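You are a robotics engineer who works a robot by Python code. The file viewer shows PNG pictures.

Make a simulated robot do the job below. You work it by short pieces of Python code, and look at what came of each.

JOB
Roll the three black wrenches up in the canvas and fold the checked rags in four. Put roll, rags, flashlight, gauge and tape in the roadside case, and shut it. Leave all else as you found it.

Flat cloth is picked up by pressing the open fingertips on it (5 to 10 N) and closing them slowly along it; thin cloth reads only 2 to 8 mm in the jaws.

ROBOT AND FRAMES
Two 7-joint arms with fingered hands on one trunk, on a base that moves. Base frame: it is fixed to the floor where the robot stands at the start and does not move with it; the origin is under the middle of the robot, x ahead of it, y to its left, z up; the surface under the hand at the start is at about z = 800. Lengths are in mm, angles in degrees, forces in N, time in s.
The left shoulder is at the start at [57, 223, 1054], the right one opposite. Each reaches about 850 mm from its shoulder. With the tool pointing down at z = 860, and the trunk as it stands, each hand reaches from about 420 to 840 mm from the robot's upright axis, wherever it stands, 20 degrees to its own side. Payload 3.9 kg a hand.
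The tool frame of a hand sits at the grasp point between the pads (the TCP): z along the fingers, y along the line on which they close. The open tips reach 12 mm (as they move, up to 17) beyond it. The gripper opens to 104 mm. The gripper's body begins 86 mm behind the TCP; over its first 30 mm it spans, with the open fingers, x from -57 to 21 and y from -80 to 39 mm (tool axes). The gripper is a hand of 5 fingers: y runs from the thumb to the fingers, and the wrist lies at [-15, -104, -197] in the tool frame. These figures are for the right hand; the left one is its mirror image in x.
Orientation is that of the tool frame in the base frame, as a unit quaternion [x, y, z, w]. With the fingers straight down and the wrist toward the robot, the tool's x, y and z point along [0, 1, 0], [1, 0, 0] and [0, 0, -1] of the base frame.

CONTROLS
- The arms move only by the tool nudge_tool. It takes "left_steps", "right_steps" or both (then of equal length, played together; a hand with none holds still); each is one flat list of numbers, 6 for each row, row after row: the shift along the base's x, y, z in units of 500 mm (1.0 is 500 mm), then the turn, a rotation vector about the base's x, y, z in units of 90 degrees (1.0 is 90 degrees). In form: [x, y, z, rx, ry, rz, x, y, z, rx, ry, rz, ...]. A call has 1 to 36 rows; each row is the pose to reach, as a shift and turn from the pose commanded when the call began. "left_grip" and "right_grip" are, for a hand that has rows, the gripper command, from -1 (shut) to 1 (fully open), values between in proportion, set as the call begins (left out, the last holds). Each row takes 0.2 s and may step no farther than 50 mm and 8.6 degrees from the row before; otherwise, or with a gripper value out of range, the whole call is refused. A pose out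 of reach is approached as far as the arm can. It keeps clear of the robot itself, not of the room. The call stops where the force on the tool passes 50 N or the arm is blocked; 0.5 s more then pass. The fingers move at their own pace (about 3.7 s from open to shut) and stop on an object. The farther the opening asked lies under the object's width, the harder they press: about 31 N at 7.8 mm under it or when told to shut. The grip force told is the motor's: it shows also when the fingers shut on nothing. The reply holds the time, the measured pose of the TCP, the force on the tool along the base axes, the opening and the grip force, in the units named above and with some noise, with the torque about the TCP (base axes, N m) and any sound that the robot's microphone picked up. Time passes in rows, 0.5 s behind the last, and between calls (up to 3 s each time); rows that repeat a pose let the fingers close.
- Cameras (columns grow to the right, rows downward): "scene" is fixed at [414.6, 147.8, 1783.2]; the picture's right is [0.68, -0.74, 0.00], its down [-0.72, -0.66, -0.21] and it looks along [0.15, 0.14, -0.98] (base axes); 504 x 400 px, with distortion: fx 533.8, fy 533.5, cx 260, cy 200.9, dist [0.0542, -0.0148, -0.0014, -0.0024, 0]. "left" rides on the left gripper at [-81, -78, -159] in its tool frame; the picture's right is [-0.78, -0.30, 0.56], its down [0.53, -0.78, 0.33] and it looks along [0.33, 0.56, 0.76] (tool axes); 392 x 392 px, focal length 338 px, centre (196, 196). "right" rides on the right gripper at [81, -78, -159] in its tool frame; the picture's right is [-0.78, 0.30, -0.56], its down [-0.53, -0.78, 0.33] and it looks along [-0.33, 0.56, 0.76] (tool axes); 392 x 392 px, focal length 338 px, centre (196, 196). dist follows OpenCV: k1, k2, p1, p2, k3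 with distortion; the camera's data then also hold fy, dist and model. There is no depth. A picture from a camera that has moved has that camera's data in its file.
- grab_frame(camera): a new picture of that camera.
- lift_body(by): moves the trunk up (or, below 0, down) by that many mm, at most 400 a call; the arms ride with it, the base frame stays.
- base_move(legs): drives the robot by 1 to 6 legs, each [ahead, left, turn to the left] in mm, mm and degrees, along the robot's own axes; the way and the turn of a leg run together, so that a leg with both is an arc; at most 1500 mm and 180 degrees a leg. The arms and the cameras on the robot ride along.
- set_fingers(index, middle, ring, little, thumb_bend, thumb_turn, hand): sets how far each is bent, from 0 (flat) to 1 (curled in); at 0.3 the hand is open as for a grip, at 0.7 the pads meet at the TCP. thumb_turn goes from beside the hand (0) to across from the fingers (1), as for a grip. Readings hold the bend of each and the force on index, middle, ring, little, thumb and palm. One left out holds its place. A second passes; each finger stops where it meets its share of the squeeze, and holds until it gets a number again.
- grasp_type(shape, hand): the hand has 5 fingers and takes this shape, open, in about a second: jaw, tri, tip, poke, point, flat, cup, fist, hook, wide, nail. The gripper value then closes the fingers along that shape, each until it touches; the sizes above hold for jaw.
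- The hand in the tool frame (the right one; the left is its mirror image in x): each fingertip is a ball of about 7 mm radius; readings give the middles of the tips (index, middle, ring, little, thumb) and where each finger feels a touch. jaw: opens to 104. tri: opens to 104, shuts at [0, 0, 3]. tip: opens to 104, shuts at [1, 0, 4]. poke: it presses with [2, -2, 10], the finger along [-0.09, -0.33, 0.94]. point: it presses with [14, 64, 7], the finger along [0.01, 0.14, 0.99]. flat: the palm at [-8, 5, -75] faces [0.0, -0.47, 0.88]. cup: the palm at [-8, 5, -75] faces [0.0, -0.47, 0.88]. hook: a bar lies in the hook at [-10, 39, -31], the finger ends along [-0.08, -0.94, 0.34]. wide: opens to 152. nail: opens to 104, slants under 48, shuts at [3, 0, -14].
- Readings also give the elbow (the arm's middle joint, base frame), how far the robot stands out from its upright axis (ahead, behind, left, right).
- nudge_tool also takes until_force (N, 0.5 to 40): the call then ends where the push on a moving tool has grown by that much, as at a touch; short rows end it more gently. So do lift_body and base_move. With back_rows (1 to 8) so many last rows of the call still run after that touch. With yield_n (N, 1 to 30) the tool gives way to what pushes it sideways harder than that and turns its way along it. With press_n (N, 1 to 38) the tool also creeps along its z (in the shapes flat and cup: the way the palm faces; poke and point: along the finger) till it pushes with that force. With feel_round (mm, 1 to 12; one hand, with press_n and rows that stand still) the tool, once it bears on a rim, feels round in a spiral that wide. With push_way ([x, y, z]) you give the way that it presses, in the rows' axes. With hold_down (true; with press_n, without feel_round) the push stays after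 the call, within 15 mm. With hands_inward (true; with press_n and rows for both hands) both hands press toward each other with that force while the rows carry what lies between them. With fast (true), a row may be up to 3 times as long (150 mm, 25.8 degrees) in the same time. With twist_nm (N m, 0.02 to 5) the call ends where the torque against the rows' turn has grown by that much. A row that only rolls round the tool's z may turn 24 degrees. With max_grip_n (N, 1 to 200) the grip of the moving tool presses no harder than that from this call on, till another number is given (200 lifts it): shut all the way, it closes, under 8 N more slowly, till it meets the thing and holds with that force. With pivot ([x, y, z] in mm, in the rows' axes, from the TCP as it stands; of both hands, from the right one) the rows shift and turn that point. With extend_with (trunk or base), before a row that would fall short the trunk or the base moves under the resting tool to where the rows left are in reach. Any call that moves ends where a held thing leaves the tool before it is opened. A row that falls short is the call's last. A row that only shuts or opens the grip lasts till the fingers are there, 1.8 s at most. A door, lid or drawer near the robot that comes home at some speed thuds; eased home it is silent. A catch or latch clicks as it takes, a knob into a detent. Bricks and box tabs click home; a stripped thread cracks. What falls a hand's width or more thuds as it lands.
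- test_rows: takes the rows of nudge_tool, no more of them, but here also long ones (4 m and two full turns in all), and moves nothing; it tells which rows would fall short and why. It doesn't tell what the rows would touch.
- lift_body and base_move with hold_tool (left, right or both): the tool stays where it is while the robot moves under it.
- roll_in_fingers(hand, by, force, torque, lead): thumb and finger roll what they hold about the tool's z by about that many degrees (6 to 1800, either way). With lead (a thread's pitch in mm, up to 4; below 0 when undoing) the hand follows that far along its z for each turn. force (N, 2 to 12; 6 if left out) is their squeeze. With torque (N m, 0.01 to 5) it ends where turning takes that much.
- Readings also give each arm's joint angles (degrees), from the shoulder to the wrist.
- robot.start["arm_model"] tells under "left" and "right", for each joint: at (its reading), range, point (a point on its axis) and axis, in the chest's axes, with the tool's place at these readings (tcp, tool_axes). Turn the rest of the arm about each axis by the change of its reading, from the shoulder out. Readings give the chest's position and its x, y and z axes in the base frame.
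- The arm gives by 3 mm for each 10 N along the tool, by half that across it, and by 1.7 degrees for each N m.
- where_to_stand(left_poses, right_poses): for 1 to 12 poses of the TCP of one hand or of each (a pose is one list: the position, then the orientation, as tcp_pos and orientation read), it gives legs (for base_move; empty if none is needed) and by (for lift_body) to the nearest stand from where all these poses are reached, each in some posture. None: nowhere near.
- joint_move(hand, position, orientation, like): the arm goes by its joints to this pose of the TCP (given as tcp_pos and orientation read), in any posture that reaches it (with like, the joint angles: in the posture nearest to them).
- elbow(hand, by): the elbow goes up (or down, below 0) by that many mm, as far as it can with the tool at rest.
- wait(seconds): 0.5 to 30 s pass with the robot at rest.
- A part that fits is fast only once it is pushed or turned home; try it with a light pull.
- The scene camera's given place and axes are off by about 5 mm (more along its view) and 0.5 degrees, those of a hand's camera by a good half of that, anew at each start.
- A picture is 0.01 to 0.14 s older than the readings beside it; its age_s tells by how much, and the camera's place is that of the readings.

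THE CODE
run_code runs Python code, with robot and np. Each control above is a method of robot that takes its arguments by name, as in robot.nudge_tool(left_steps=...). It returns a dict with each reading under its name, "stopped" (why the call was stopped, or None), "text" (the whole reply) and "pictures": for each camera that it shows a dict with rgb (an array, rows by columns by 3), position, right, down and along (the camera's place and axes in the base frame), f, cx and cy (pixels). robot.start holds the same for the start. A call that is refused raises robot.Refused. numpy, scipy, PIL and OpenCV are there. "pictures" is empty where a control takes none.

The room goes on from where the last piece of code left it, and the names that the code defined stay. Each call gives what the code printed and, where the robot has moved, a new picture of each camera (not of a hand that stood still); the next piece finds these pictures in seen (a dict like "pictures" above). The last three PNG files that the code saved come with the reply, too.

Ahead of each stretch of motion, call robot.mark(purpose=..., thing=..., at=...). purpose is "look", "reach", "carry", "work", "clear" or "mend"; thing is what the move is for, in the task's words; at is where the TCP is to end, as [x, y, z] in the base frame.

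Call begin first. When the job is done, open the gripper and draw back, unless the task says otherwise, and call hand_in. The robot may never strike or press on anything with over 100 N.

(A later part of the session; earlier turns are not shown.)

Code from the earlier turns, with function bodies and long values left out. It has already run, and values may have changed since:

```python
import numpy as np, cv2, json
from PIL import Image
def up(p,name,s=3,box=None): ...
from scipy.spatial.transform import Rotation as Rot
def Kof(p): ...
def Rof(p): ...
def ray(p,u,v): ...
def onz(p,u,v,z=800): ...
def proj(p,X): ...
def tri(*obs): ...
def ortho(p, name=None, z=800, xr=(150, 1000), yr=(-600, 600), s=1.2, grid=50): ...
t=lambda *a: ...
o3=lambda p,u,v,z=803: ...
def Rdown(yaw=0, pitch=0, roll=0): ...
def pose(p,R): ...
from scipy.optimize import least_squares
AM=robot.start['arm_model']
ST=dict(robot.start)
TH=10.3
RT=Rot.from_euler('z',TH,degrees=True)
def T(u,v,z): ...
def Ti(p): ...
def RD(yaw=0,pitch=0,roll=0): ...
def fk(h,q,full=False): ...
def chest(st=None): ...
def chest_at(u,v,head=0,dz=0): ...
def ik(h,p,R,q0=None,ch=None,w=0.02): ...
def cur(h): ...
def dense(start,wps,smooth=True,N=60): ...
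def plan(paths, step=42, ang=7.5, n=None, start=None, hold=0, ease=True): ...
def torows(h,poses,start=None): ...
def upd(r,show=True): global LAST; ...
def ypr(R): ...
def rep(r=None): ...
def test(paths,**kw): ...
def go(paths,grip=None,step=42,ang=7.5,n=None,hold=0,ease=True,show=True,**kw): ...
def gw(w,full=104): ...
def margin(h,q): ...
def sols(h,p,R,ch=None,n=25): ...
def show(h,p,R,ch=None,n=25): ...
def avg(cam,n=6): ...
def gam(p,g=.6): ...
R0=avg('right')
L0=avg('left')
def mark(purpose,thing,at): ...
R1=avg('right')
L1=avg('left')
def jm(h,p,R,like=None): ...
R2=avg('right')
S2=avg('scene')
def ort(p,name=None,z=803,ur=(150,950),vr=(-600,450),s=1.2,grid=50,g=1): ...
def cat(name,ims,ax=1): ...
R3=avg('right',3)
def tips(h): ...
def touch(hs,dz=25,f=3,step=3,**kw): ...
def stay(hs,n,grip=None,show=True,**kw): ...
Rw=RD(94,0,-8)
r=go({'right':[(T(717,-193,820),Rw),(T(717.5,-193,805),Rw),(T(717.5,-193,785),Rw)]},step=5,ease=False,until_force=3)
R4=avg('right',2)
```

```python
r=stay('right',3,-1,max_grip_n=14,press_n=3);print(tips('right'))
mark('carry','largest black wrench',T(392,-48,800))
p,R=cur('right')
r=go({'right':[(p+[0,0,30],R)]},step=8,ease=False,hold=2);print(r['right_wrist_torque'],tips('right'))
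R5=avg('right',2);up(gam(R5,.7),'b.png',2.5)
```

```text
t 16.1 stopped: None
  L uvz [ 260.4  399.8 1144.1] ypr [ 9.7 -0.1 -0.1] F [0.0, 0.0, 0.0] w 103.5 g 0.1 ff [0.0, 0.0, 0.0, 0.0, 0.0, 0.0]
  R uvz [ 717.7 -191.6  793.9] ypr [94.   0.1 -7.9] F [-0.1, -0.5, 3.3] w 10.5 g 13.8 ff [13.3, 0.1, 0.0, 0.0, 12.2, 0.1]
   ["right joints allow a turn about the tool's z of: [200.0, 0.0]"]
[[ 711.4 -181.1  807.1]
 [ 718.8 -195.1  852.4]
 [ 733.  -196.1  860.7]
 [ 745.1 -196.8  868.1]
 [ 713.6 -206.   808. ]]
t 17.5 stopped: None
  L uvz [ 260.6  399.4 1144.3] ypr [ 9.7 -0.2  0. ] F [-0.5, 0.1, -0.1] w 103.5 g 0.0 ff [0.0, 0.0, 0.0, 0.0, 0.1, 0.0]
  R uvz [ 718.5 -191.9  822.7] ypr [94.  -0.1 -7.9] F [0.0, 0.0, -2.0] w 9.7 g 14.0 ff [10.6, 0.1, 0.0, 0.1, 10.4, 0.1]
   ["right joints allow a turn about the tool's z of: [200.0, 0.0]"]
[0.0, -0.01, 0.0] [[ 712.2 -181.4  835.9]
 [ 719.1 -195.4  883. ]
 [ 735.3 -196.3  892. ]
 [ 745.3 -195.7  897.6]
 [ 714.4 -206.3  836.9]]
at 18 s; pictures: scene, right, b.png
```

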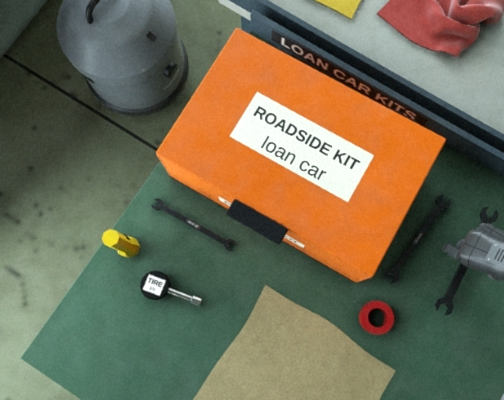

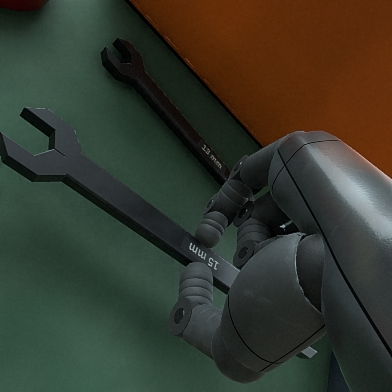

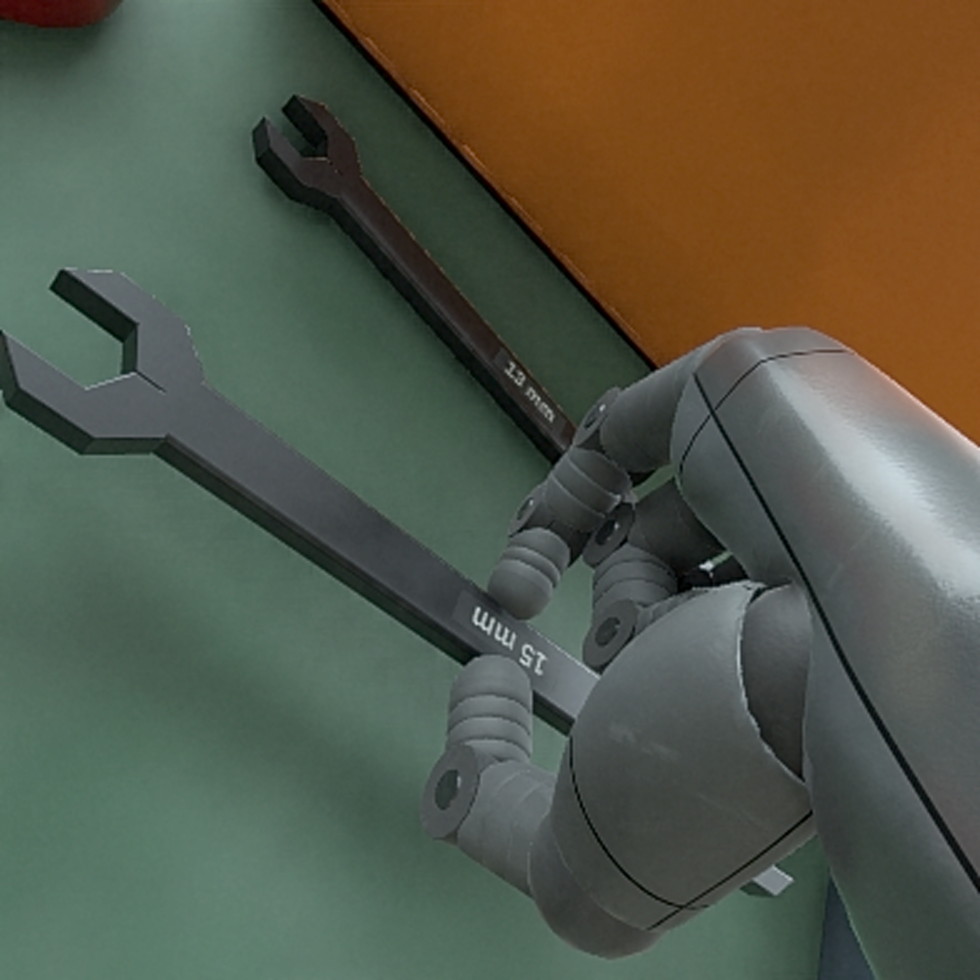

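```python
path={'right':[(T(695,-200,875),RD(86,0,-8)),(T(545,-195,890),RD(45,0,-8)),(T(420,-100,875),RD(10,0,-8)),(T(393,-52,825),RD(0,0,-8))]}
r=test(path,step=34,ang=6.5)
if 'every row' in r['text']:
    r=go(path,step=34,ang=6.5);print(r['right_joint angles'],tips('right'))
    R6=avg('right',2);S6=avg('scene',3)
    cat('a.png',[ort(S6,z=838,ur=(280,560),vr=(-230,130),s=2,grid=20,g=.8),ort(R6,z=838,ur=(280,560),vr=(-230,130),s=2,grid=20,g=.8)])
```

```text
17 rows: every row is in reach
right fingertips at the last pose, as now bent (base frame): [[405.0, 26.0, 838.0], [393.0, 18.0, 885.0], [393.0, 3.0, 894.0], [395.0, -9.0, 901.0], [381.0, 21.0, 839.0]]
t 21.4 stopped: None
  L uvz [ 259.8  399.8 1143.7] ypr [ 9.7 -0.1 -0.1] F [-0.5, 0.2, -0.6] w 103.5 g 0.1 ff [0.0, 0.1, 0.0, 0.1, 0.0, 0.1]
  R uvz [391.9 -52.3 825.2] ypr [ 0.1 -0.3 -8.6] F [-0.1, -0.1, -2.0] w 9.4 g 14.3 ff [11.1, 0.0, 0.1, 0.0, 11.1, 0.0]
   ["right joints allow a turn about the tool's z of: [60.0, -270.0]"]
[98.7, 32.3, -96.6, 138.6, 53.7, -108.2, 109.4] [[402.8 -46.6 838.2]
 [388.6 -51.9 885.5]
 [388.2 -66.4 894.6]
 [386.4 -77.8 900.5]
 [377.8 -47.  839.3]]
at 21 s; pictures: scene, right, a.png
```

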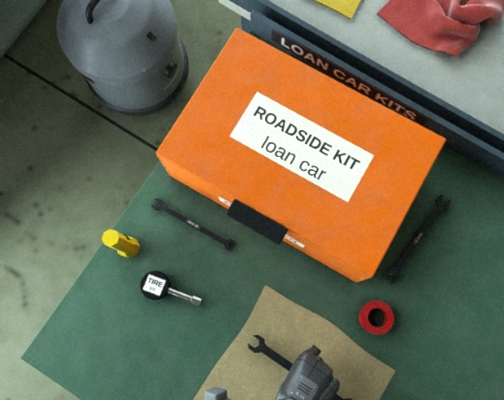

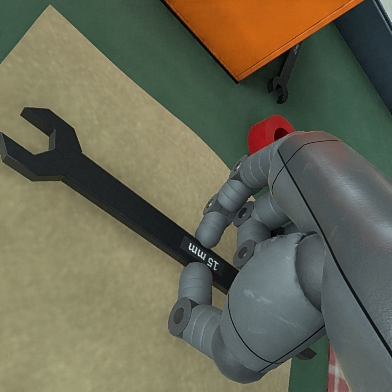

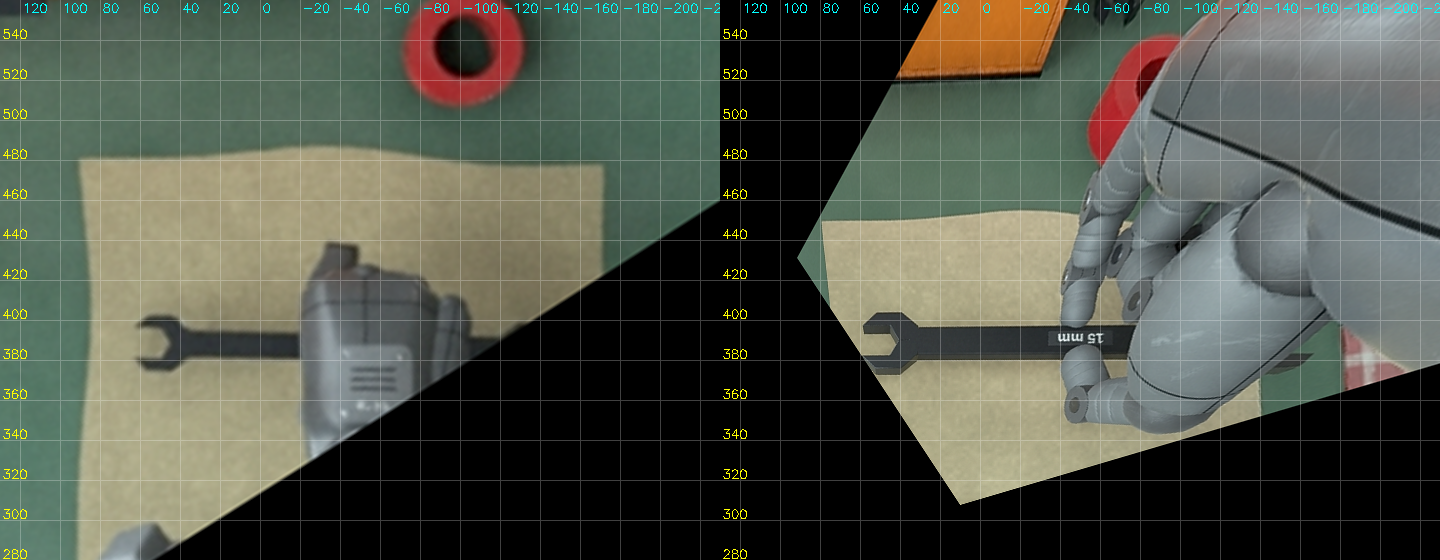

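```python
Rw=RD(0,0,-8)
r=go({'right':[(T(392,-52,806),Rw),(T(392,-52,788),Rw)]},step=5,ease=False,until_force=3);print(tips('right'))
mark('clear','largest black wrench',T(392,-52,860))
r=stay('right',2,gw(26));print(tips('right'))
R7=avg('right',2)
cat('a.png',[ort(R7,z=808,ur=(320,500),vr=(-180,120),s=3,grid=20,g=.8)])
cat('b.png',[ort(p,z=805,ur=(460,580),vr=(150,360),s=3,grid=20,g=.8) for p in (S2,L0,L1)],0)
```

```text
t 23.6 stopped: stopped in row 8 (right hand): the force on the tool changed by as much as was asked; the commanded pose now lies on the row's line, as far along as the tool got
  L uvz [ 259.7  400.1 1144. ] ypr [ 9.7 -0.1 -0.1] F [-0.4, 0.4, -0.1] w 103.5 g 0.0 ff [0.1, 0.1, 0.0, 0.0, 0.0, 0.0]
  R uvz [392.  -51.6 795.2] ypr [ 0.   0.3 -7.7] F [0.2, -0.1, 0.7] w 8.6 g 13.7 ff [11.8, 0.0, 0.1, 0.0, 11.8, 0.0]
   ["right joints allow a turn about the tool's z of: [60.0, -270.0]", "stopped in row 8 (right hand): the force on the tool changed by as much as was asked; the commanded pose now lies on the row's line, as far along as the tool got"]
[[403.4 -44.6 808.1]
 [388.1 -52.2 855.5]
 [387.7 -66.8 864.3]
 [385.8 -78.4 870. ]
 [378.1 -45.5 809.7]]
t 25.5 stopped: None
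  L uvz [ 259.7  400.2 1144.1] ypr [ 9.7 -0.1 -0.1] F [-0.4, 0.5, 0.0] w 103.5 g 0.2 ff [0.1, 0.1, 0.0, 0.0, 0.0, 0.1]
  R uvz [392.7 -51.4 794.4] ypr [ 0.   0.3 -7.8] F [-0.1, -0.1, 0.6] w 26.5 g 0.1 ff [0.1, 0.1, 0.0, 0.1, 0.0, 0.0]
   ["right joints allow a turn about the tool's z of: [60.0, -270.0]"]
[[412.8 -47.5 807.6]
 [388.7 -53.7 841.2]
 [385.3 -68.4 853.6]
 [384.9 -78.6 860.6]
 [372.1 -47.7 809.2]]
at 26 s; pictures: scene, right, a.png, b.png
```

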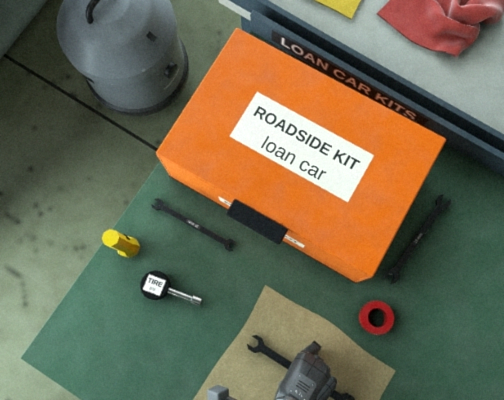

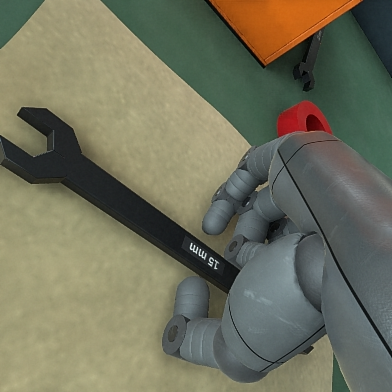

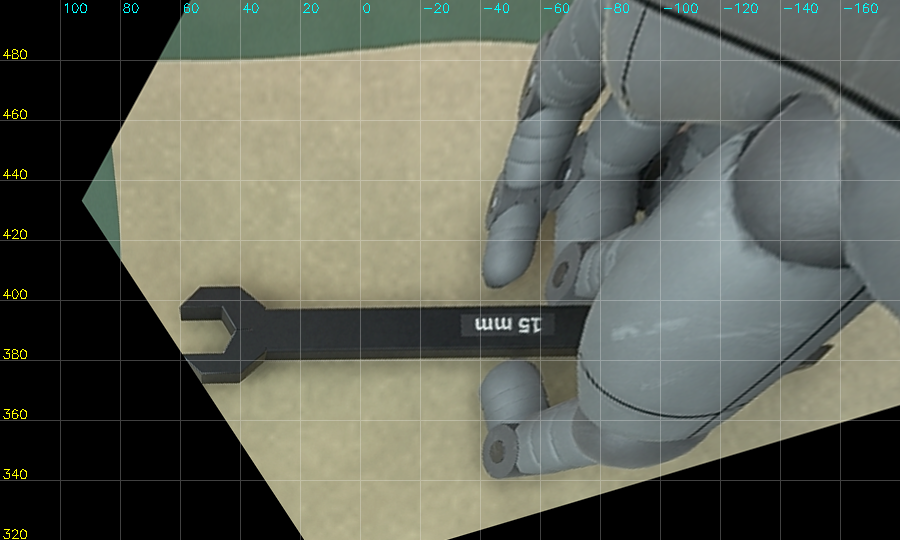

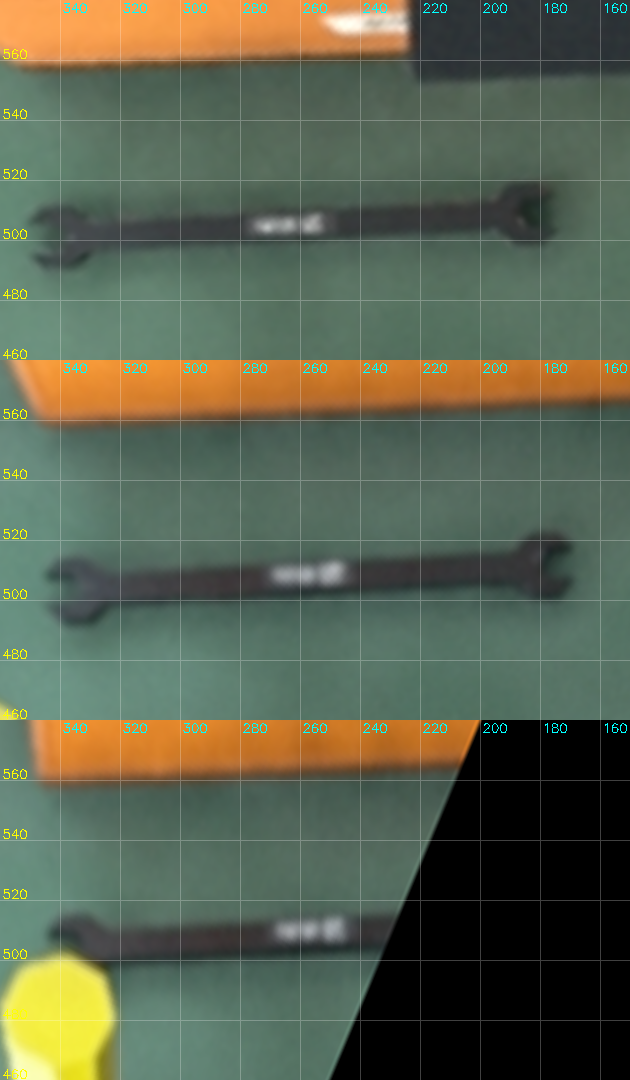

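```python
mark('reach','other two black wrenches',T(712,-107,795))
r=upd(robot.grasp_type(shape='nail',hand='left'),False)
RL=RD(2.5,5,5);RR=RD(86,0,-4)
path={'right':[(T(392,-52,845),RD(0,0,-8)),(T(540,-165,890),RD(45,0,-6)),(T(695,-135,885),RD(82,0,-4)),(T(712,-107,835),RR)],
      'left':[(T(285,385,1135),RD(9,0,0)),(T(440,275,1060),RD(5,3,3)),(T(492,254,940),RL),(T(506,255,845),RL)]}
r=test(path,step=36,ang=6.5)
```

```text
18 rows: every row is in reach
left fingertips at the last pose, as now bent (base frame): [[509.0, 352.0, 849.0], [444.0, 343.0, 891.0], [436.0, 358.0, 900.0], [432.0, 368.0, 905.0], [395.0, 328.0, 839.0]]
right fingertips at the last pose, as now bent (base frame): [[715.0, 42.0, 848.0], [726.0, 18.0, 882.0], [742.0, 17.0, 892.0], [752.0, 17.0, 899.0], [719.0, 1.0, 849.0]]
at 26 s; pictures: scene, left
```

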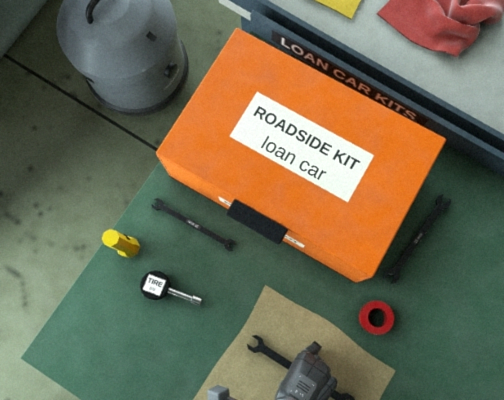

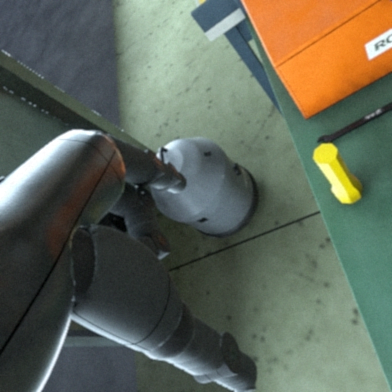

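```python
r=go(path,grip={'left':gw(24)},step=36,ang=6.5)
for h in('left','right'): print(r[h+'_joint angles'],Ti(r[h+'_elbow']),tips(h)[[0,4]])
R8=avg('right',2);L8=avg('left',3)
cat('a.png',[ort(R8,z=806,ur=(600,780),vr=(-160,-50),s=4,grid=20,g=.6)])
cat('b.png',[ort(L8,z=805,ur=(460,580),vr=(150,360),s=4,grid=20,g=.7)],0)
```

```text
t 31.3 stopped: None
  L uvz [506.  253.8 846.3] ypr [2.4 5.2 5.1] F [-0.4, 0.2, -0.1] w 24.8 g 0.0 ff [0.0, 0.1, 0.0, 0.1, 0.0, 0.0]
  R uvz [ 711.8 -107.3  834.8] ypr [86.  -0.1 -3.4] F [0.0, 0.0, 0.0] w 26.5 g 0.1 ff [0.0, 0.0, 0.0, 0.0, 0.0, 0.0]
   ["left joints allow a turn about the tool's z of: [30.0, -30.0]", "right joints allow a turn about the tool's z of: [170.0, -10.0]"]
[-49.9, 141.3, 48.2, 117.1, 53.0, -52.5, 86.0] [ 217.7  459.5 1177. ] [[525.4 250.  861.7]
 [484.5 249.9 858.9]]
[96.8, 27.1, -86.8, 36.1, 121.0, -73.3, -73.9] [ 411.9 -289.3 1040. ] [[ 709.7  -85.5  848.3]
 [ 707.8 -127.7  850. ]]
at 31 s; pictures: scene, right, left, a.png, b.png
```

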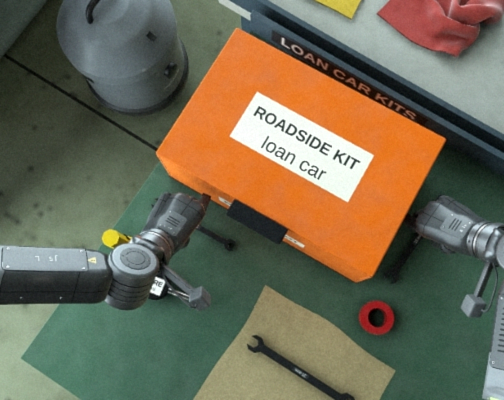

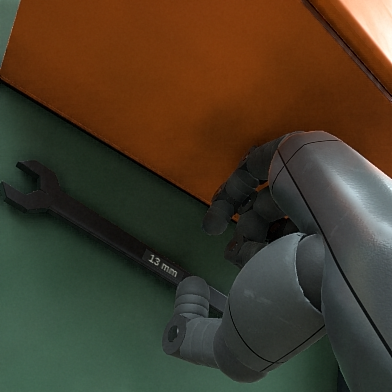

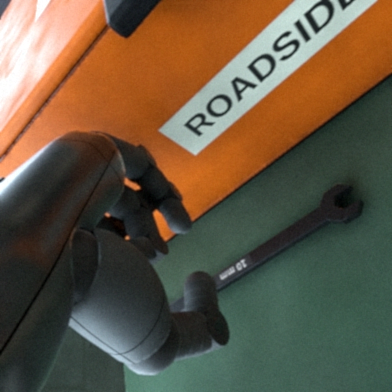

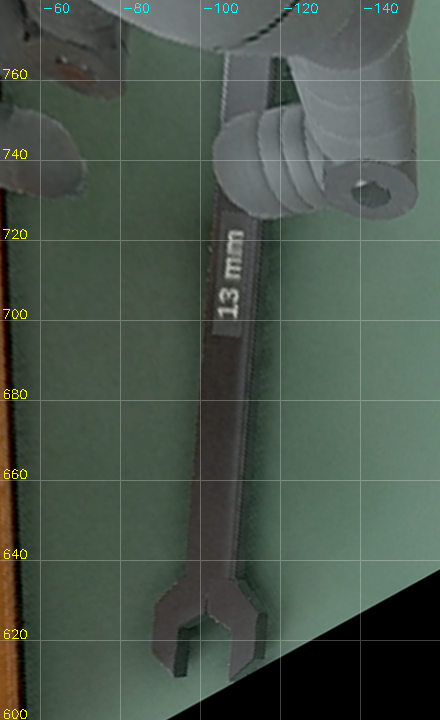

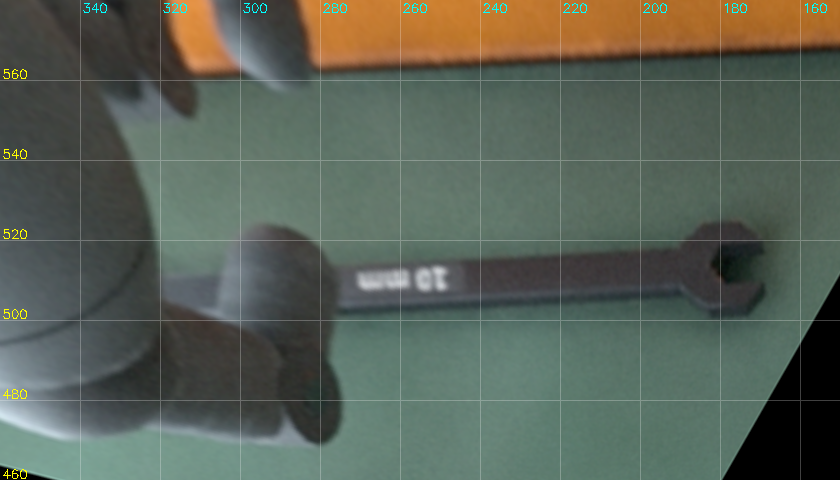

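```python
def tcp_for(h,mid,R,zlow):
    f=np.array(ST[h+'_fingertips'])[[0,4]];w=R.apply(f);m=w.mean(0)
    p=T(mid[0],mid[1],0)-m;p[2]=zlow-w[:,2].min();return p
RL=RD(2.5,3,5);RR=RD(86,0,-3.5)
pl=tcp_for('left',(509,256.5),RL,807.3);pr=tcp_for('right',(709,-107),RR,807.3);print(Ti(pl),Ti(pr))
r=go({'left':[(pl+[0,0,20],RL),(pl,RL)],'right':[(pr+[0,0,18],RR),(pr,RR)]},step=10)
for h in('left','right'): print(tips(h)[[0,4]])
if not r['stopped']:
    r=stay(['left','right'],3,-1,max_grip_n=14,press_n=3)
    mark('carry','other two black wrenches',T(391,-52,802))
    r=go({h:[(cur(h)[0]+[0,0,30],cur(h)[1])] for h in('left','right')},step=8,ease=False)
```

```text
[509.5 260.3 793.9] [ 712.  -107.7  793.8]
t 33.0 stopped: None
  L uvz [508.8 260.2 794.3] ypr [2.8 2.9 5.2] F [-0.1, 0.4, 0.9] w 24.8 g 0.1 ff [0.1, 0.0, 0.1, 0.1, 1.2, 0.0]
  R uvz [ 712.4 -107.2  794. ] ypr [86.1  0.2 -3.8] F [0.1, 0.1, 0.3] w 26.5 g 0.1 ff [0.1, 0.1, 0.1, 0.1, 0.1, 0.0]
   ["left joints allow a turn about the tool's z of: [30.0, -20.0]", "right joints allow a turn about the tool's z of: [50.0, 0.0]"]
[[528.8 256.6 808.9]
 [487.9 256.1 807.7]]
[[ 710.2  -85.5  807.6]
 [ 708.4 -127.6  809.1]]
t 35.3 stopped: None
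  L uvz [509.2 260.4 793.5] ypr [2.8 3.  5.2] F [-0.8, 0.0, 3.6] w 6.3 g 14.1 ff [13.2, 0.1, 0.1, 0.0, 11.9, 0.1]
  R uvz [ 712.5 -107.7  793.8] ypr [86.1  0.3 -3.7] F [-0.4, 0.0, 3.3] w 8.0 g 14.1 ff [13.6, 0.1, 0.1, 0.1, 12.6, 0.1]
   ["left joints allow a turn about the tool's z of: [30.0, -20.0]", "right joints allow a turn about the tool's z of: [50.0, 0.0]"]
t 36.6 stopped: None
  L uvz [509.4 260.3 822.7] ypr [2.8 2.9 5.2] F [-0.3, 0.2, -1.7] w 5.2 g 14.0 ff [10.5, 0.1, 0.1, 0.1, 10.5, 0.0]
  R uvz [ 713.1 -107.7  822.2] ypr [86.   0.1 -3.7] F [-0.4, 0.3, -1.4] w 7.1 g 13.5 ff [11.2, 0.0, 0.0, 0.1, 11.2, 0.0]
   ["left joints allow a turn about the tool's z of: [30.0, -30.0]", "right joints allow a turn about the tool's z of: [170.0, 0.0]"]
at 37 s; pictures: scene, right, left
```

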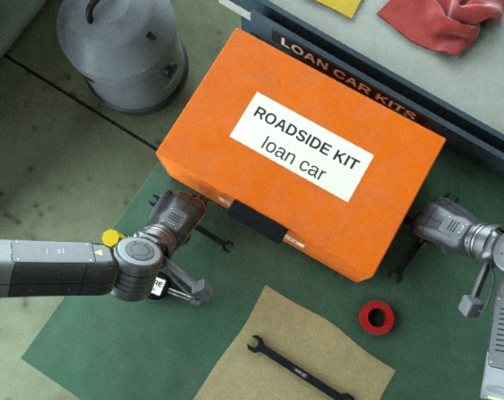

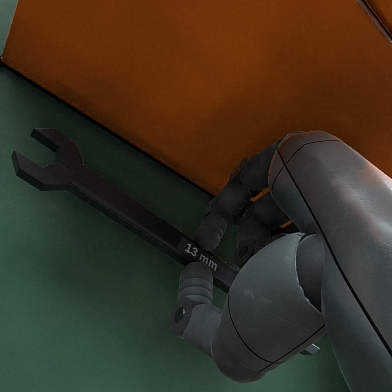

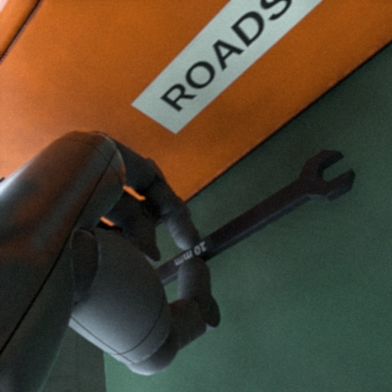

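```python
def RB(h,pitch=0,out=12,yaw=0):
    s=1 if h=='right' else -1
    return Rot.from_euler('z',TH+yaw,degrees=True)*Rot.from_euler('y',-pitch,degrees=True)*Rot.from_euler('x',s*out,degrees=True)*Rot.from_matrix(np.array([[0,1,0],[1,0,0],[0,0,-1.]]).T)
def ikm(h,p,R,q0,ch,zmin=900):
    c,A=ch;pl=A.T@(np.array(p)-c);Rl=A.T@R.as_matrix();lo,hi=np.array(AM[h]['range']).T
    def f(q):
        P_,B,pts=fk(h,q,True);m=np.minimum(q-lo,hi-q)
        return np.r_[P_-pl,Rot.from_matrix(B@Rl.T).as_rotvec()*300,0.003*(q-q0),0.03*np.maximum(0,35-m),0.01*max(0,zmin-(c+A@pts[3])[2])]
    s=least_squares(f,np.clip(q0,lo+2.1,hi-2.1),bounds=(lo+2,hi-2));e=f(s.x)
    return s.x,round(np.linalg.norm(e[:3]),1),Ti(c+A@fk(h,s.x,True)[2][3]).round(0)
for ub in (-100,-140,-180):
    ch=chest_at(ub,-49);print('base',ub)
    q=np.array([99,18,-94,68,101,-94,50.])
    for u,pt in ((400,-45),(390,-20),(470,0),(390,0),(380,25),(370,50)):
        q,e,el=ikm('right',T(u,-49-68,818),RB('right',pt),q,ch);print('  ',u,pt,q.round(0),e,el,margin('right',q).min().round(0))
```

```text
base -100
   400 -45 [101.  26. -98.  79. 105. -80.  58.] 0.0 [ 261. -398. 1061.] 35.0
   390 -20 [103.  36. -98. 106.  77. -69.  79.] 0.0 [ 235. -448. 1067.] 38.0
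   470 0 [100.  35. -99. 104.  54. -61.  84.] 0.0 [ 238. -443. 1054.] 40.0
   390 0 [ 100.   40. -100.  121.   48.  -69.   96.] 0.0 [ 223. -466. 1052.] 23.0
   380 25 [  92.   40. -108.  133.    6.  -81.  111.] 0.0 [ 219. -467. 1015.] 11.0
   370 50 [ 62.  41. -98. 132. -40. -84. 102.] 0.0 [ 163. -474.  895.] 12.0
base -140
   400 -45 [ 103.   20. -102.   65.  109.  -80.   50.] 0.0 [ 232. -367. 1067.] 35.0
   390 -20 [ 105.   32. -102.   96.   82.  -64.   73.] 0.0 [ 204. -430. 1080.] 45.0
   470 0 [ 103.   31. -103.   94.   59.  -55.   80.] 0.0 [ 208. -425. 1067.] 44.0
   390 0 [ 103.   37. -103.  113.   51.  -63.   92.] 0.0 [ 191. -454. 1067.] 31.0
   380 25 [  93.   40. -106.  126.    9.  -74.  109.] 0.0 [ 180. -466. 1019.] 18.0
   370 50 [  70.   40. -101.  126.  -35.  -81.  107.] 0.0 [ 144. -469.  921.] 18.0
base -180
   400 -45 [ 104.   12. -108.   48.  117.  -81.   40.] 0.0 [ 202. -323. 1073.] 34.0
   390 -20 [ 110.   27. -110.   86.   91.  -58.   65.] 0.0 [ 174. -404. 1103.] 37.0
   470 0 [ 108.   26. -112.   83.   68.  -46.   75.] 0.0 [ 179. -397. 1091.] 35.0
   390 0 [ 110.   33. -112.  104.   57.  -54.   90.] 0.0 [ 160. -434. 1097.] 35.0
   380 25 [  98.   37. -110.  118.   11.  -67.  111.] 0.0 [ 150. -455. 1042.] 26.0
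   370 50 [  84.   37. -112.  119.  -29.  -80.  118.] 0.0 [ 139. -453.  972.] 25.0
at 37 s; pictures: none, as the robot has not moved
```

```python
def base_to(u,v,head=0,**kw):
    x,y,hd=ST['robot x, y, heading'];d=T(u,v,0)[:2]-[x,y];dh=TH+head-hd
    a=np.radians(hd+dh/2);l=np.array([np.cos(a)*d[0]+np.sin(a)*d[1],-np.sin(a)*d[0]+np.cos(a)*d[1]])
    r=upd(robot.base_move(legs=[[float(l[0]),float(l[1]),float(dh)]],**kw))
    x,y,hd=ST['robot x, y, heading'];print('base',Ti([x,y,0])[:2],round(hd-TH,1));return r
r=go({'left':[(cur('left')[0]+[-5,-5,55],cur('left')[1])],'right':[(cur('right')[0]+[0,-8,50],cur('right')[1])]},step=20,show=False)
r=base_to(-160,-49)
R9=avg('right',2);L9=avg('left',3);S9=avg('scene',3)
ort(R9,'a.png',z=801,ur=(300,800),vr=(-650,-100),s=2)
```

```text
t 39.7 stopped: None
  L uvz [380.9 116.3 877.3] ypr [-7.1  2.7  5.1] F [-0.2, 0.2, -1.7] w 5.0 g 14.1 ff [11.0, 0.0, 0.1, 0.1, 11.0, 0.0]
  R uvz [ 522.2 -285.6  871.6] ypr [76.3  0.1 -3.7] F [0.0, 0.0, -1.5] w 6.9 g 14.2 ff [11.2, 0.0, 0.0, 0.0, 11.2, 0.0]
base [-160.2  -50.7] -0.1
at 40 s; pictures: scene, right, left, a.png
```

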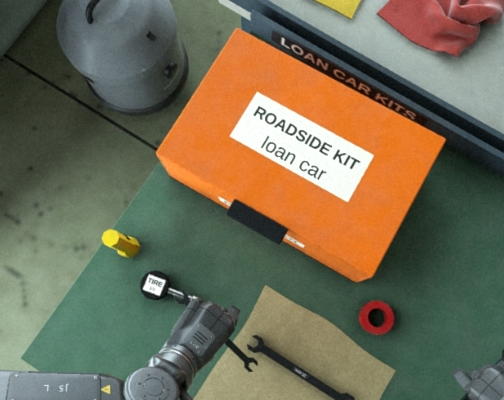

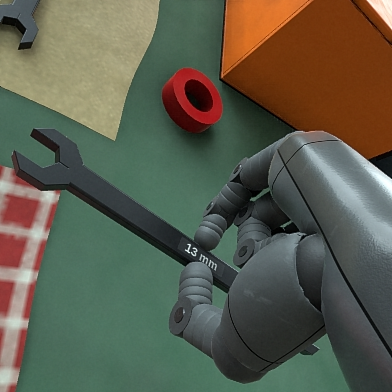

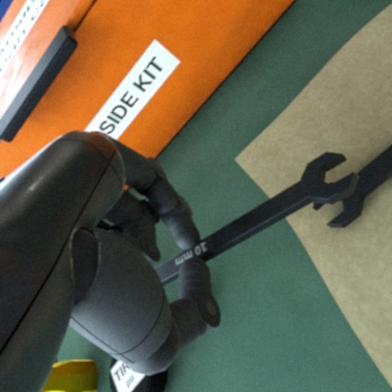

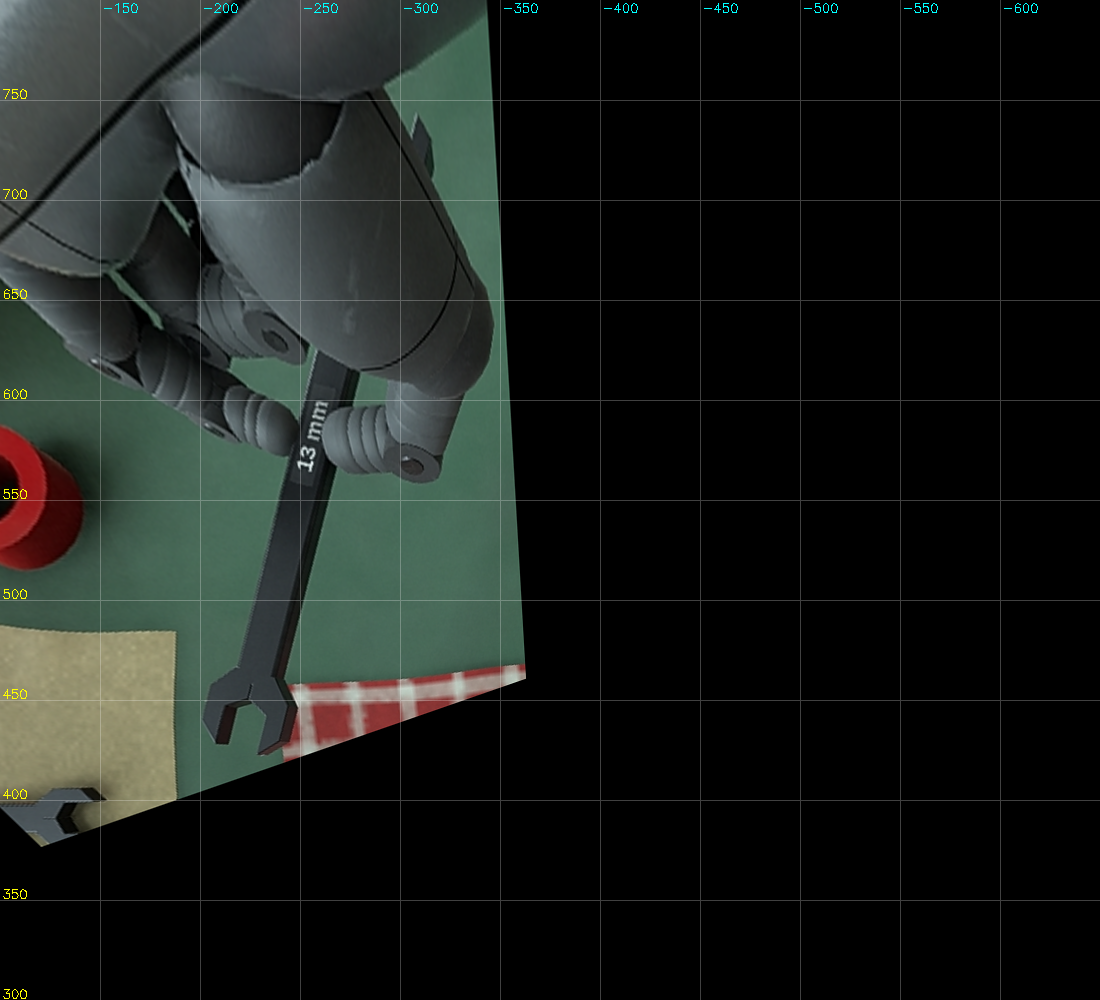

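```python
print(ST['left_joint angles'],Ti(ST['left_elbow']))
ch=chest()
q0=np.array(ST['left_joint angles'])
test({'left':[(T(391,-45,860),RD(0,3,5)),(T(391,-45,810),RD(0,3,5))]})
for tgt in [(385,130,900),(380,140,1000),(330,170,1050)]:
    qa=ik('left',T(*tgt),RD(0,3,5),q0,ch)
    for seed in ([100,40,-100,100,60,-60,90],[70,50,-60,100,50,-80,60]):
        qb=ik('left',T(*tgt),RD(0,3,5),seed,ch)
        pth=np.array([Ti(ch[0]+ch[1]@fk('left',qa[0]+(qb[0]-qa[0])*s)[0]) for s in np.linspace(0,1,7)])
        print(tgt,qa[0].round(0),qb[0].round(0),Ti(qb[3]).round(0));print(pth.round(0).T)
```

```text
[-45.2, 141.2, 49.1, 115.7, 63.5, -52.9, 78.7] [ 121.3  365.2 1196. ]
7 rows: left hand would fall short: row 3, 4, 5, 6, 7 (row 3: joint 1, 2 at its end (1 is at the shoulder); short by 20.0 mm and 1.0 degrees; another posture of the arm reaches the last pose; with extend_with the robot looks for a place from which the rows are in reach)
left fingertips at the last pose, as now bent (base frame): [[400.0, 22.0, 823.0], [387.0, 28.0, 869.0], [381.0, 43.0, 878.0], [378.0, 54.0, 883.0], [379.0, 20.0, 824.0]]
(385, 130, 900) [-43. 141.  49. 115.  67. -57.  81.] [ 115.   47. -102.  115.   60.  -75.   72.] [ 131.  396. 1114.]
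[[385. 374. 318. 307. 342. 372. 385.]
 [130. 337. 443. 424. 316. 194. 130.]
 [900. 964. 945. 878. 843. 859. 900.]]
(385, 130, 900) [-43. 141.  49. 115.  67. -57.  81.] [ 83.  44. -62. 115.  47. -95.  57.] [142. 384. 992.]
[[385. 380. 327. 301. 324. 364. 385.]
 [130. 323. 439. 452. 378. 255. 130.]
 [900. 962. 955. 896. 848. 851. 900.]]
(380, 140, 1000) [-33. 138.  56. 111.  83. -64.  66.] [124.  48. -94. 111.  72. -82.  62.] [ 116.  398. 1149.]
[[ 380.  357.  309.  310.  347.  373.  380.]
 [ 140.  329.  427.  411.  314.  202.  140.]
 [1000. 1052. 1024.  963.  937.  957. 1000.]]
(380, 140, 1000) [-33. 138.  56. 111.  83. -64.  66.] [  95.   42.  -57.  111.   58. -103.   53.] [ 155.  378. 1043.]
[[ 380.  360.  311.  298.  329.  367.  380.]
 [ 140.  323.  429.  439.  367.  253.  140.]
 [1000. 1051. 1030.  970.  931.  946. 1000.]]
(330, 170, 1050) [-24. 130.  58. 116.  89. -72.  61.] [129.  55. -88. 116.  80. -90.  59.] [  80.  425. 1156.]
[[ 330.  306.  277.  282.  308.  326.  330.]
 [ 170.  310.  378.  364.  294.  214.  170.]
 [1050. 1078. 1054. 1014. 1000. 1016. 1050.]]
(330, 170, 1050) [-24. 130.  58. 116.  89. -72.  61.] [ 100.   48.  -52.  116.   67. -110.   53.] [ 133.  402. 1068.]
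[[ 330.  307.  275.  271.  295.  321.  330.]
 [ 170.  308.  384.  389.  336.  252.  170.]
 [1050. 1078. 1057. 1015.  992. 1007. 1050.]]
at 40 s; pictures: scene
```

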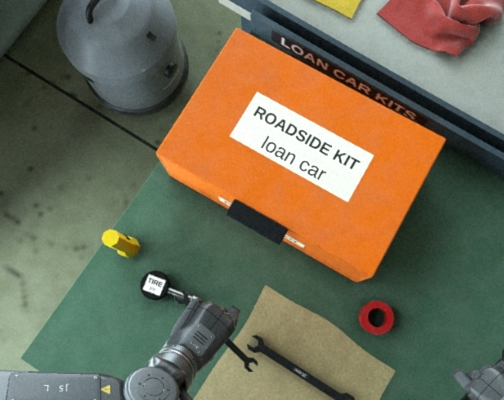

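```python
path={'right':[(T(470,-220,875),RD(48,0,-3.7)),(T(405,-90,860),RD(8,0,-3.7)),(T(392,-53,815),RD(0,0,-3.7))],
      'left':[(T(355,150,980),RD(-4,3,5)),(T(325,185,1055),RD(0,3,5)),(T(320,190,1065),RD(0,3,5))]}
r=test(path,step=34,ang=6.5)
if 'every row' in r['text']:
    r=go(path,step=34,ang=6.5);print(r['right_joint angles'],r['left_joint angles'],tips('right')[[0,4]])
    R10=avg('right',2)
    zt=cur('right')[0][2]+12.5
    cat('a.png',[ort(R10,z=z,ur=(350,430),vr=(-180,80),s=4,grid=10,g=.6) for z in (808.5,zt)],0)
```

```text
14 rows: every row is in reach
left fingertips at the last pose, as now bent (base frame): [[288.0, 240.0, 1078.0], [275.0, 246.0, 1124.0], [269.0, 262.0, 1133.0], [266.0, 273.0, 1138.0], [267.0, 238.0, 1079.0]]
right fingertips at the last pose, as now bent (base frame): [[403.0, 23.0, 828.0], [393.0, 14.0, 875.0], [393.0, -3.0, 883.0], [394.0, -15.0, 889.0], [381.0, 19.0, 830.0]]
t 42.9 stopped: None
  L uvz [ 319.4  190.6 1065. ] ypr [-0.2  3.   4.8] F [-0.4, -0.2, -1.5] w 4.8 g 13.6 ff [10.9, 0.0, 0.0, 0.1, 10.9, 0.0]
  R uvz [390.8 -52.5 816.2] ypr [ 0.2  0.2 -3.8] F [0.0, -0.2, -1.6] w 6.9 g 14.0 ff [11.2, 0.1, 0.0, 0.1, 11.1, 0.1]
   ["left joints allow a turn about the tool's z of: [140.0, -70.0]", "right joints allow a turn about the tool's z of: [110.0, -150.0]"]
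[110.0, 14.1, -109.9, 97.5, 59.0, -72.5, 91.2] [-18.3, 128.0, 54.4, 116.2, 92.8, -71.4, 56.5] [[400.4 -48.7 829.1]
 [377.6 -48.5 830.4]]
at 43 s; pictures: scene, right, left, a.png
```

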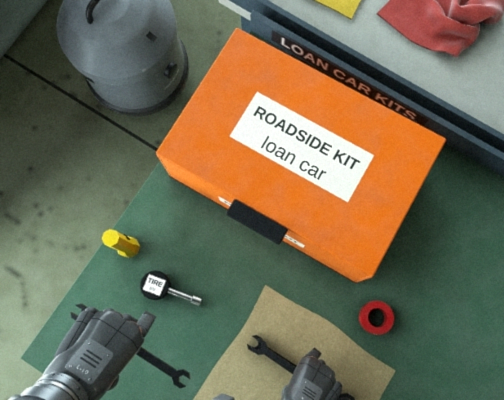

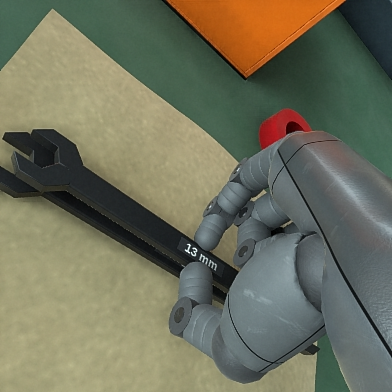

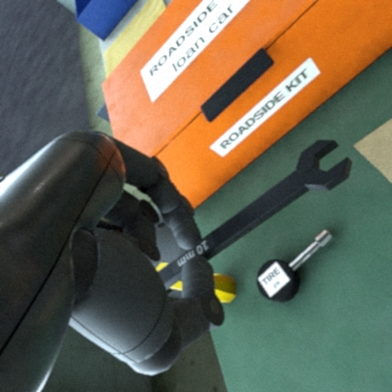

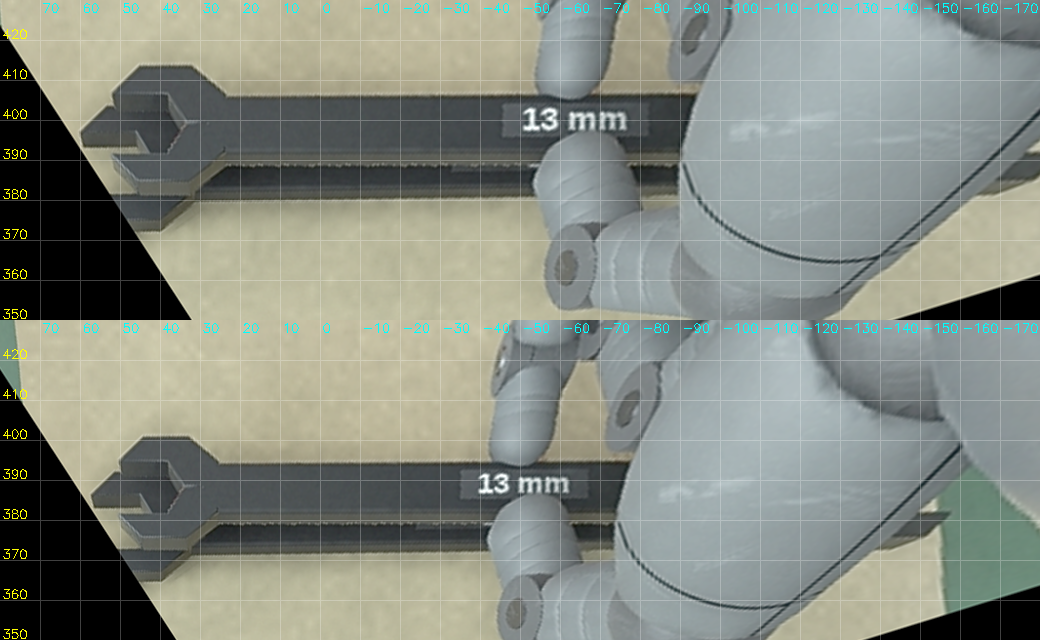

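```python
Rw=RD(0.6,0,-3.7)
r=go({'right':[(T(393,-53,808),Rw),(T(393,-53,795),Rw)]},step=3,ease=False,until_force=2.5);print(tips('right')[[0,4]])
mark('clear','middle black wrench',T(370,-330,1030))
r=stay('right',2,gw(26))
R11=avg('right',2)
r=go({'right':[(T(393,-54,840),Rw),(T(360,-200,960),RD(0,0,0)),(T(250,-260,1080),RD(0,0,0))]},step=40)
R12=avg('right',3);S12=avg('scene',3)
cat('a.png',[ort(R11,z=814.5,ur=(350,430),vr=(-180,80),s=4,grid=10,g=.6),ort(S12,z=814.5,ur=(350,430),vr=(-180,80),s=4,grid=10,g=.6)],0)
ort(R12,'b.png',z=801,ur=(100,800),vr=(-900,-100),s=1.4)
```

```text
t 44.8 stopped: stopped in row 7 (right hand): the force on the tool changed by as much as was asked; the commanded pose now lies on the row's line, as far along as the tool got
  L uvz [ 320.   191.4 1065.3] ypr [-0.3  2.9  4.8] F [-0.3, 0.5, -1.5] w 4.8 g 14.5 ff [11.0, 0.0, 0.1, 0.1, 11.0, 0.0]
  R uvz [393.2 -52.8 802.5] ypr [ 0.3 -0.3 -3.6] F [0.0, 0.1, -1.5] w 6.9 g 13.9 ff [11.6, 0.1, 0.1, 0.0, 13.7, 0.0]
   ["right joints allow a turn about the tool's z of: [110.0, -150.0]", "stopped in row 7 (right hand): the force on the tool changed by as much as was asked; the commanded pose now lies on the row's line, as far along as the tool got"]
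[[403.  -47.6 814.5]
 [379.8 -49.2 818.5]]
t 47.0 stopped: None
  L uvz [ 319.9  191.4 1065.2] ypr [-0.3  2.9  4.8] F [-0.6, 0.3, -1.5] w 4.8 g 14.4 ff [11.0, 0.0, 0.0, 0.0, 10.9, 0.0]
  R uvz [393.  -53.6 802.2] ypr [ 0.3 -0.3 -3.6] F [0.1, 0.2, 0.1] w 26.0 g 0.1 ff [0.1, 0.0, 0.0, 0.0, 0.0, 0.0]
   ["right joints allow a turn about the tool's z of: [110.0, -150.0]"]
t 50.1 stopped: None
  L uvz [ 319.9  190.4 1065.5] ypr [-0.3  2.9  4.8] F [-0.4, 0.4, -1.6] w 4.8 g 13.9 ff [10.9, 0.0, 0.0, 0.0, 10.8, 0.0]
  R uvz [ 250.2 -260.4 1080.7] ypr [ 0.4  0.2 -0. ] F [-0.1, -0.1, 0.1] w 26.0 g 0.1 ff [0.0, 0.0, 0.0, 0.1, 0.0, 0.0]
   ["right joints allow a turn about the tool's z of: [140.0, -200.0]"]
at 50 s; pictures: scene, right, a.png, b.png
```

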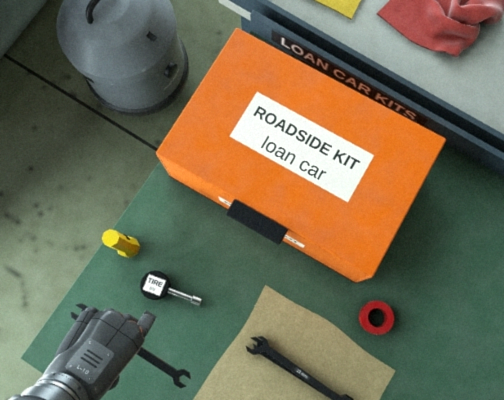

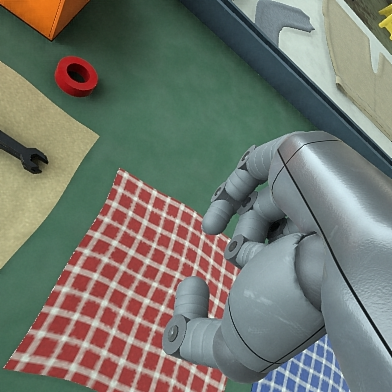

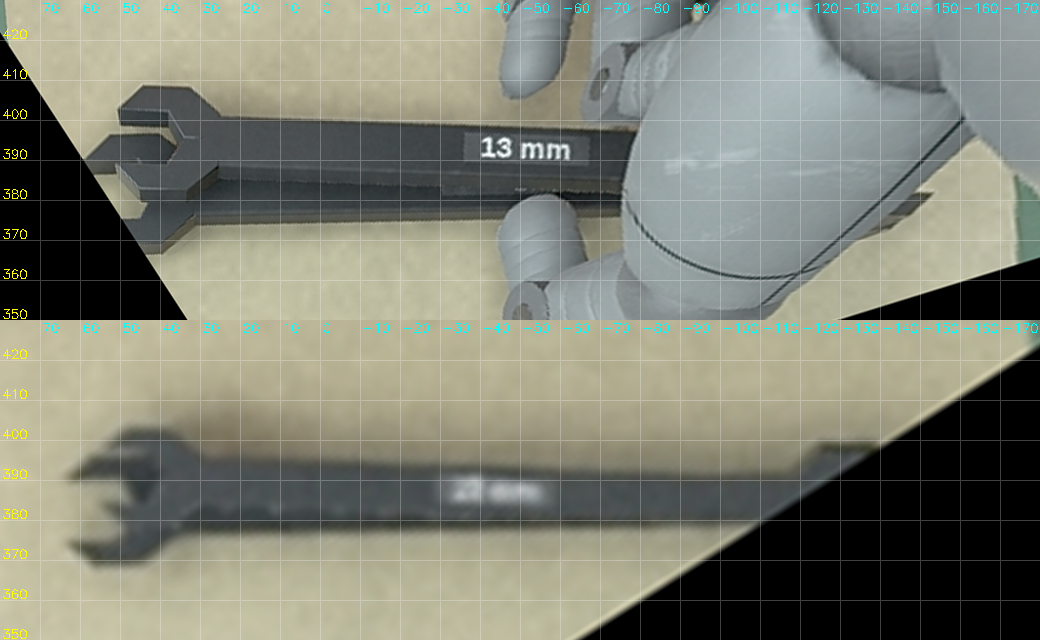

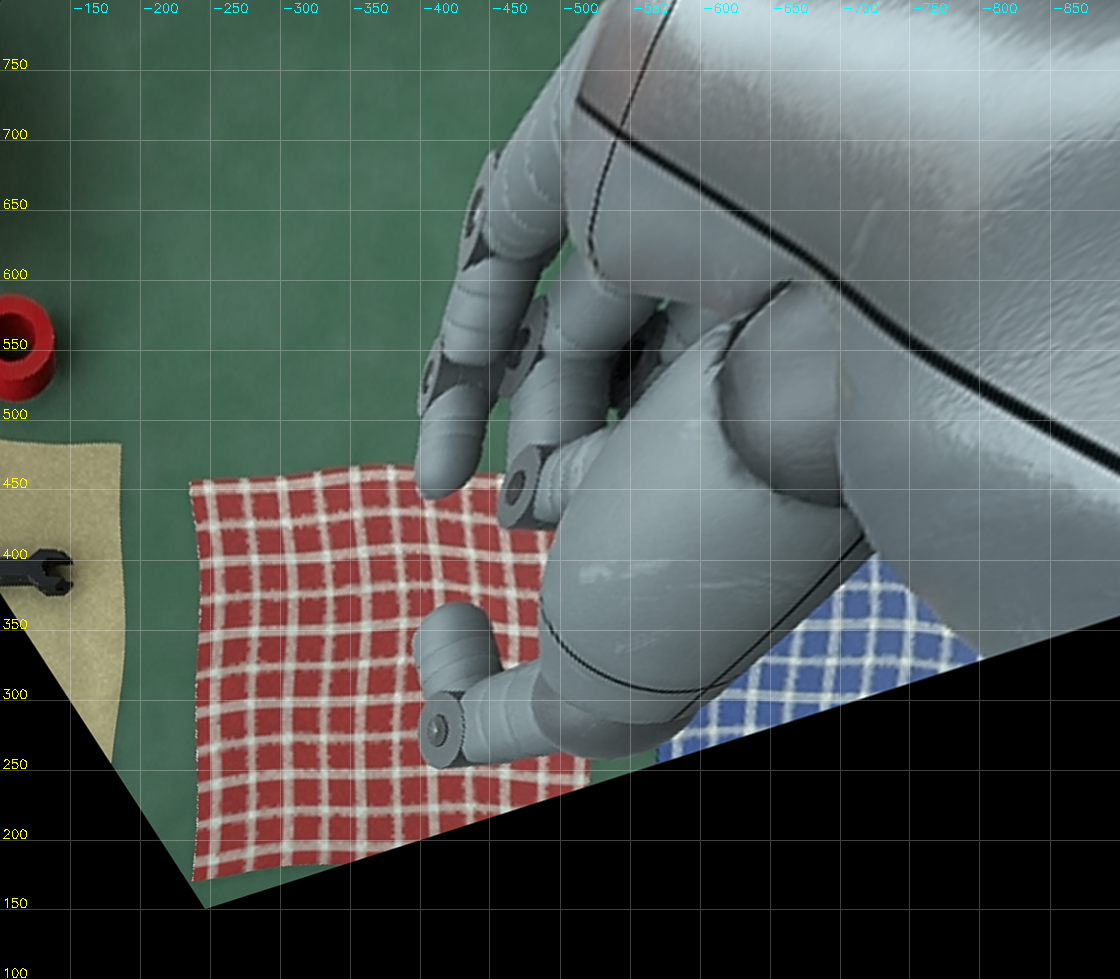

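```python
mark('carry','small black wrench',T(392,-45,808))
tg=T(335,140,1060);Rl=RD(0,3,5)
qb=ik('left',tg,Rl,[115,45,-75,110,70,-95,60]);print(qb)
try:
    r=jm('left',tg,Rl,qb[0]);print(r['left_joint angles'],Ti(r['left_elbow']))
except robot.Refused as e: print('refused',e)
```

```text
(array([117.6,  47.4, -73.3, 113.4,  74.9, -99.4,  59.8]), np.float64(0.0), np.float64(0.0), array([  47.4,  413.6, 1133.1]))
refused it found no way there; nothing moved
at 50 s; pictures: scene
```

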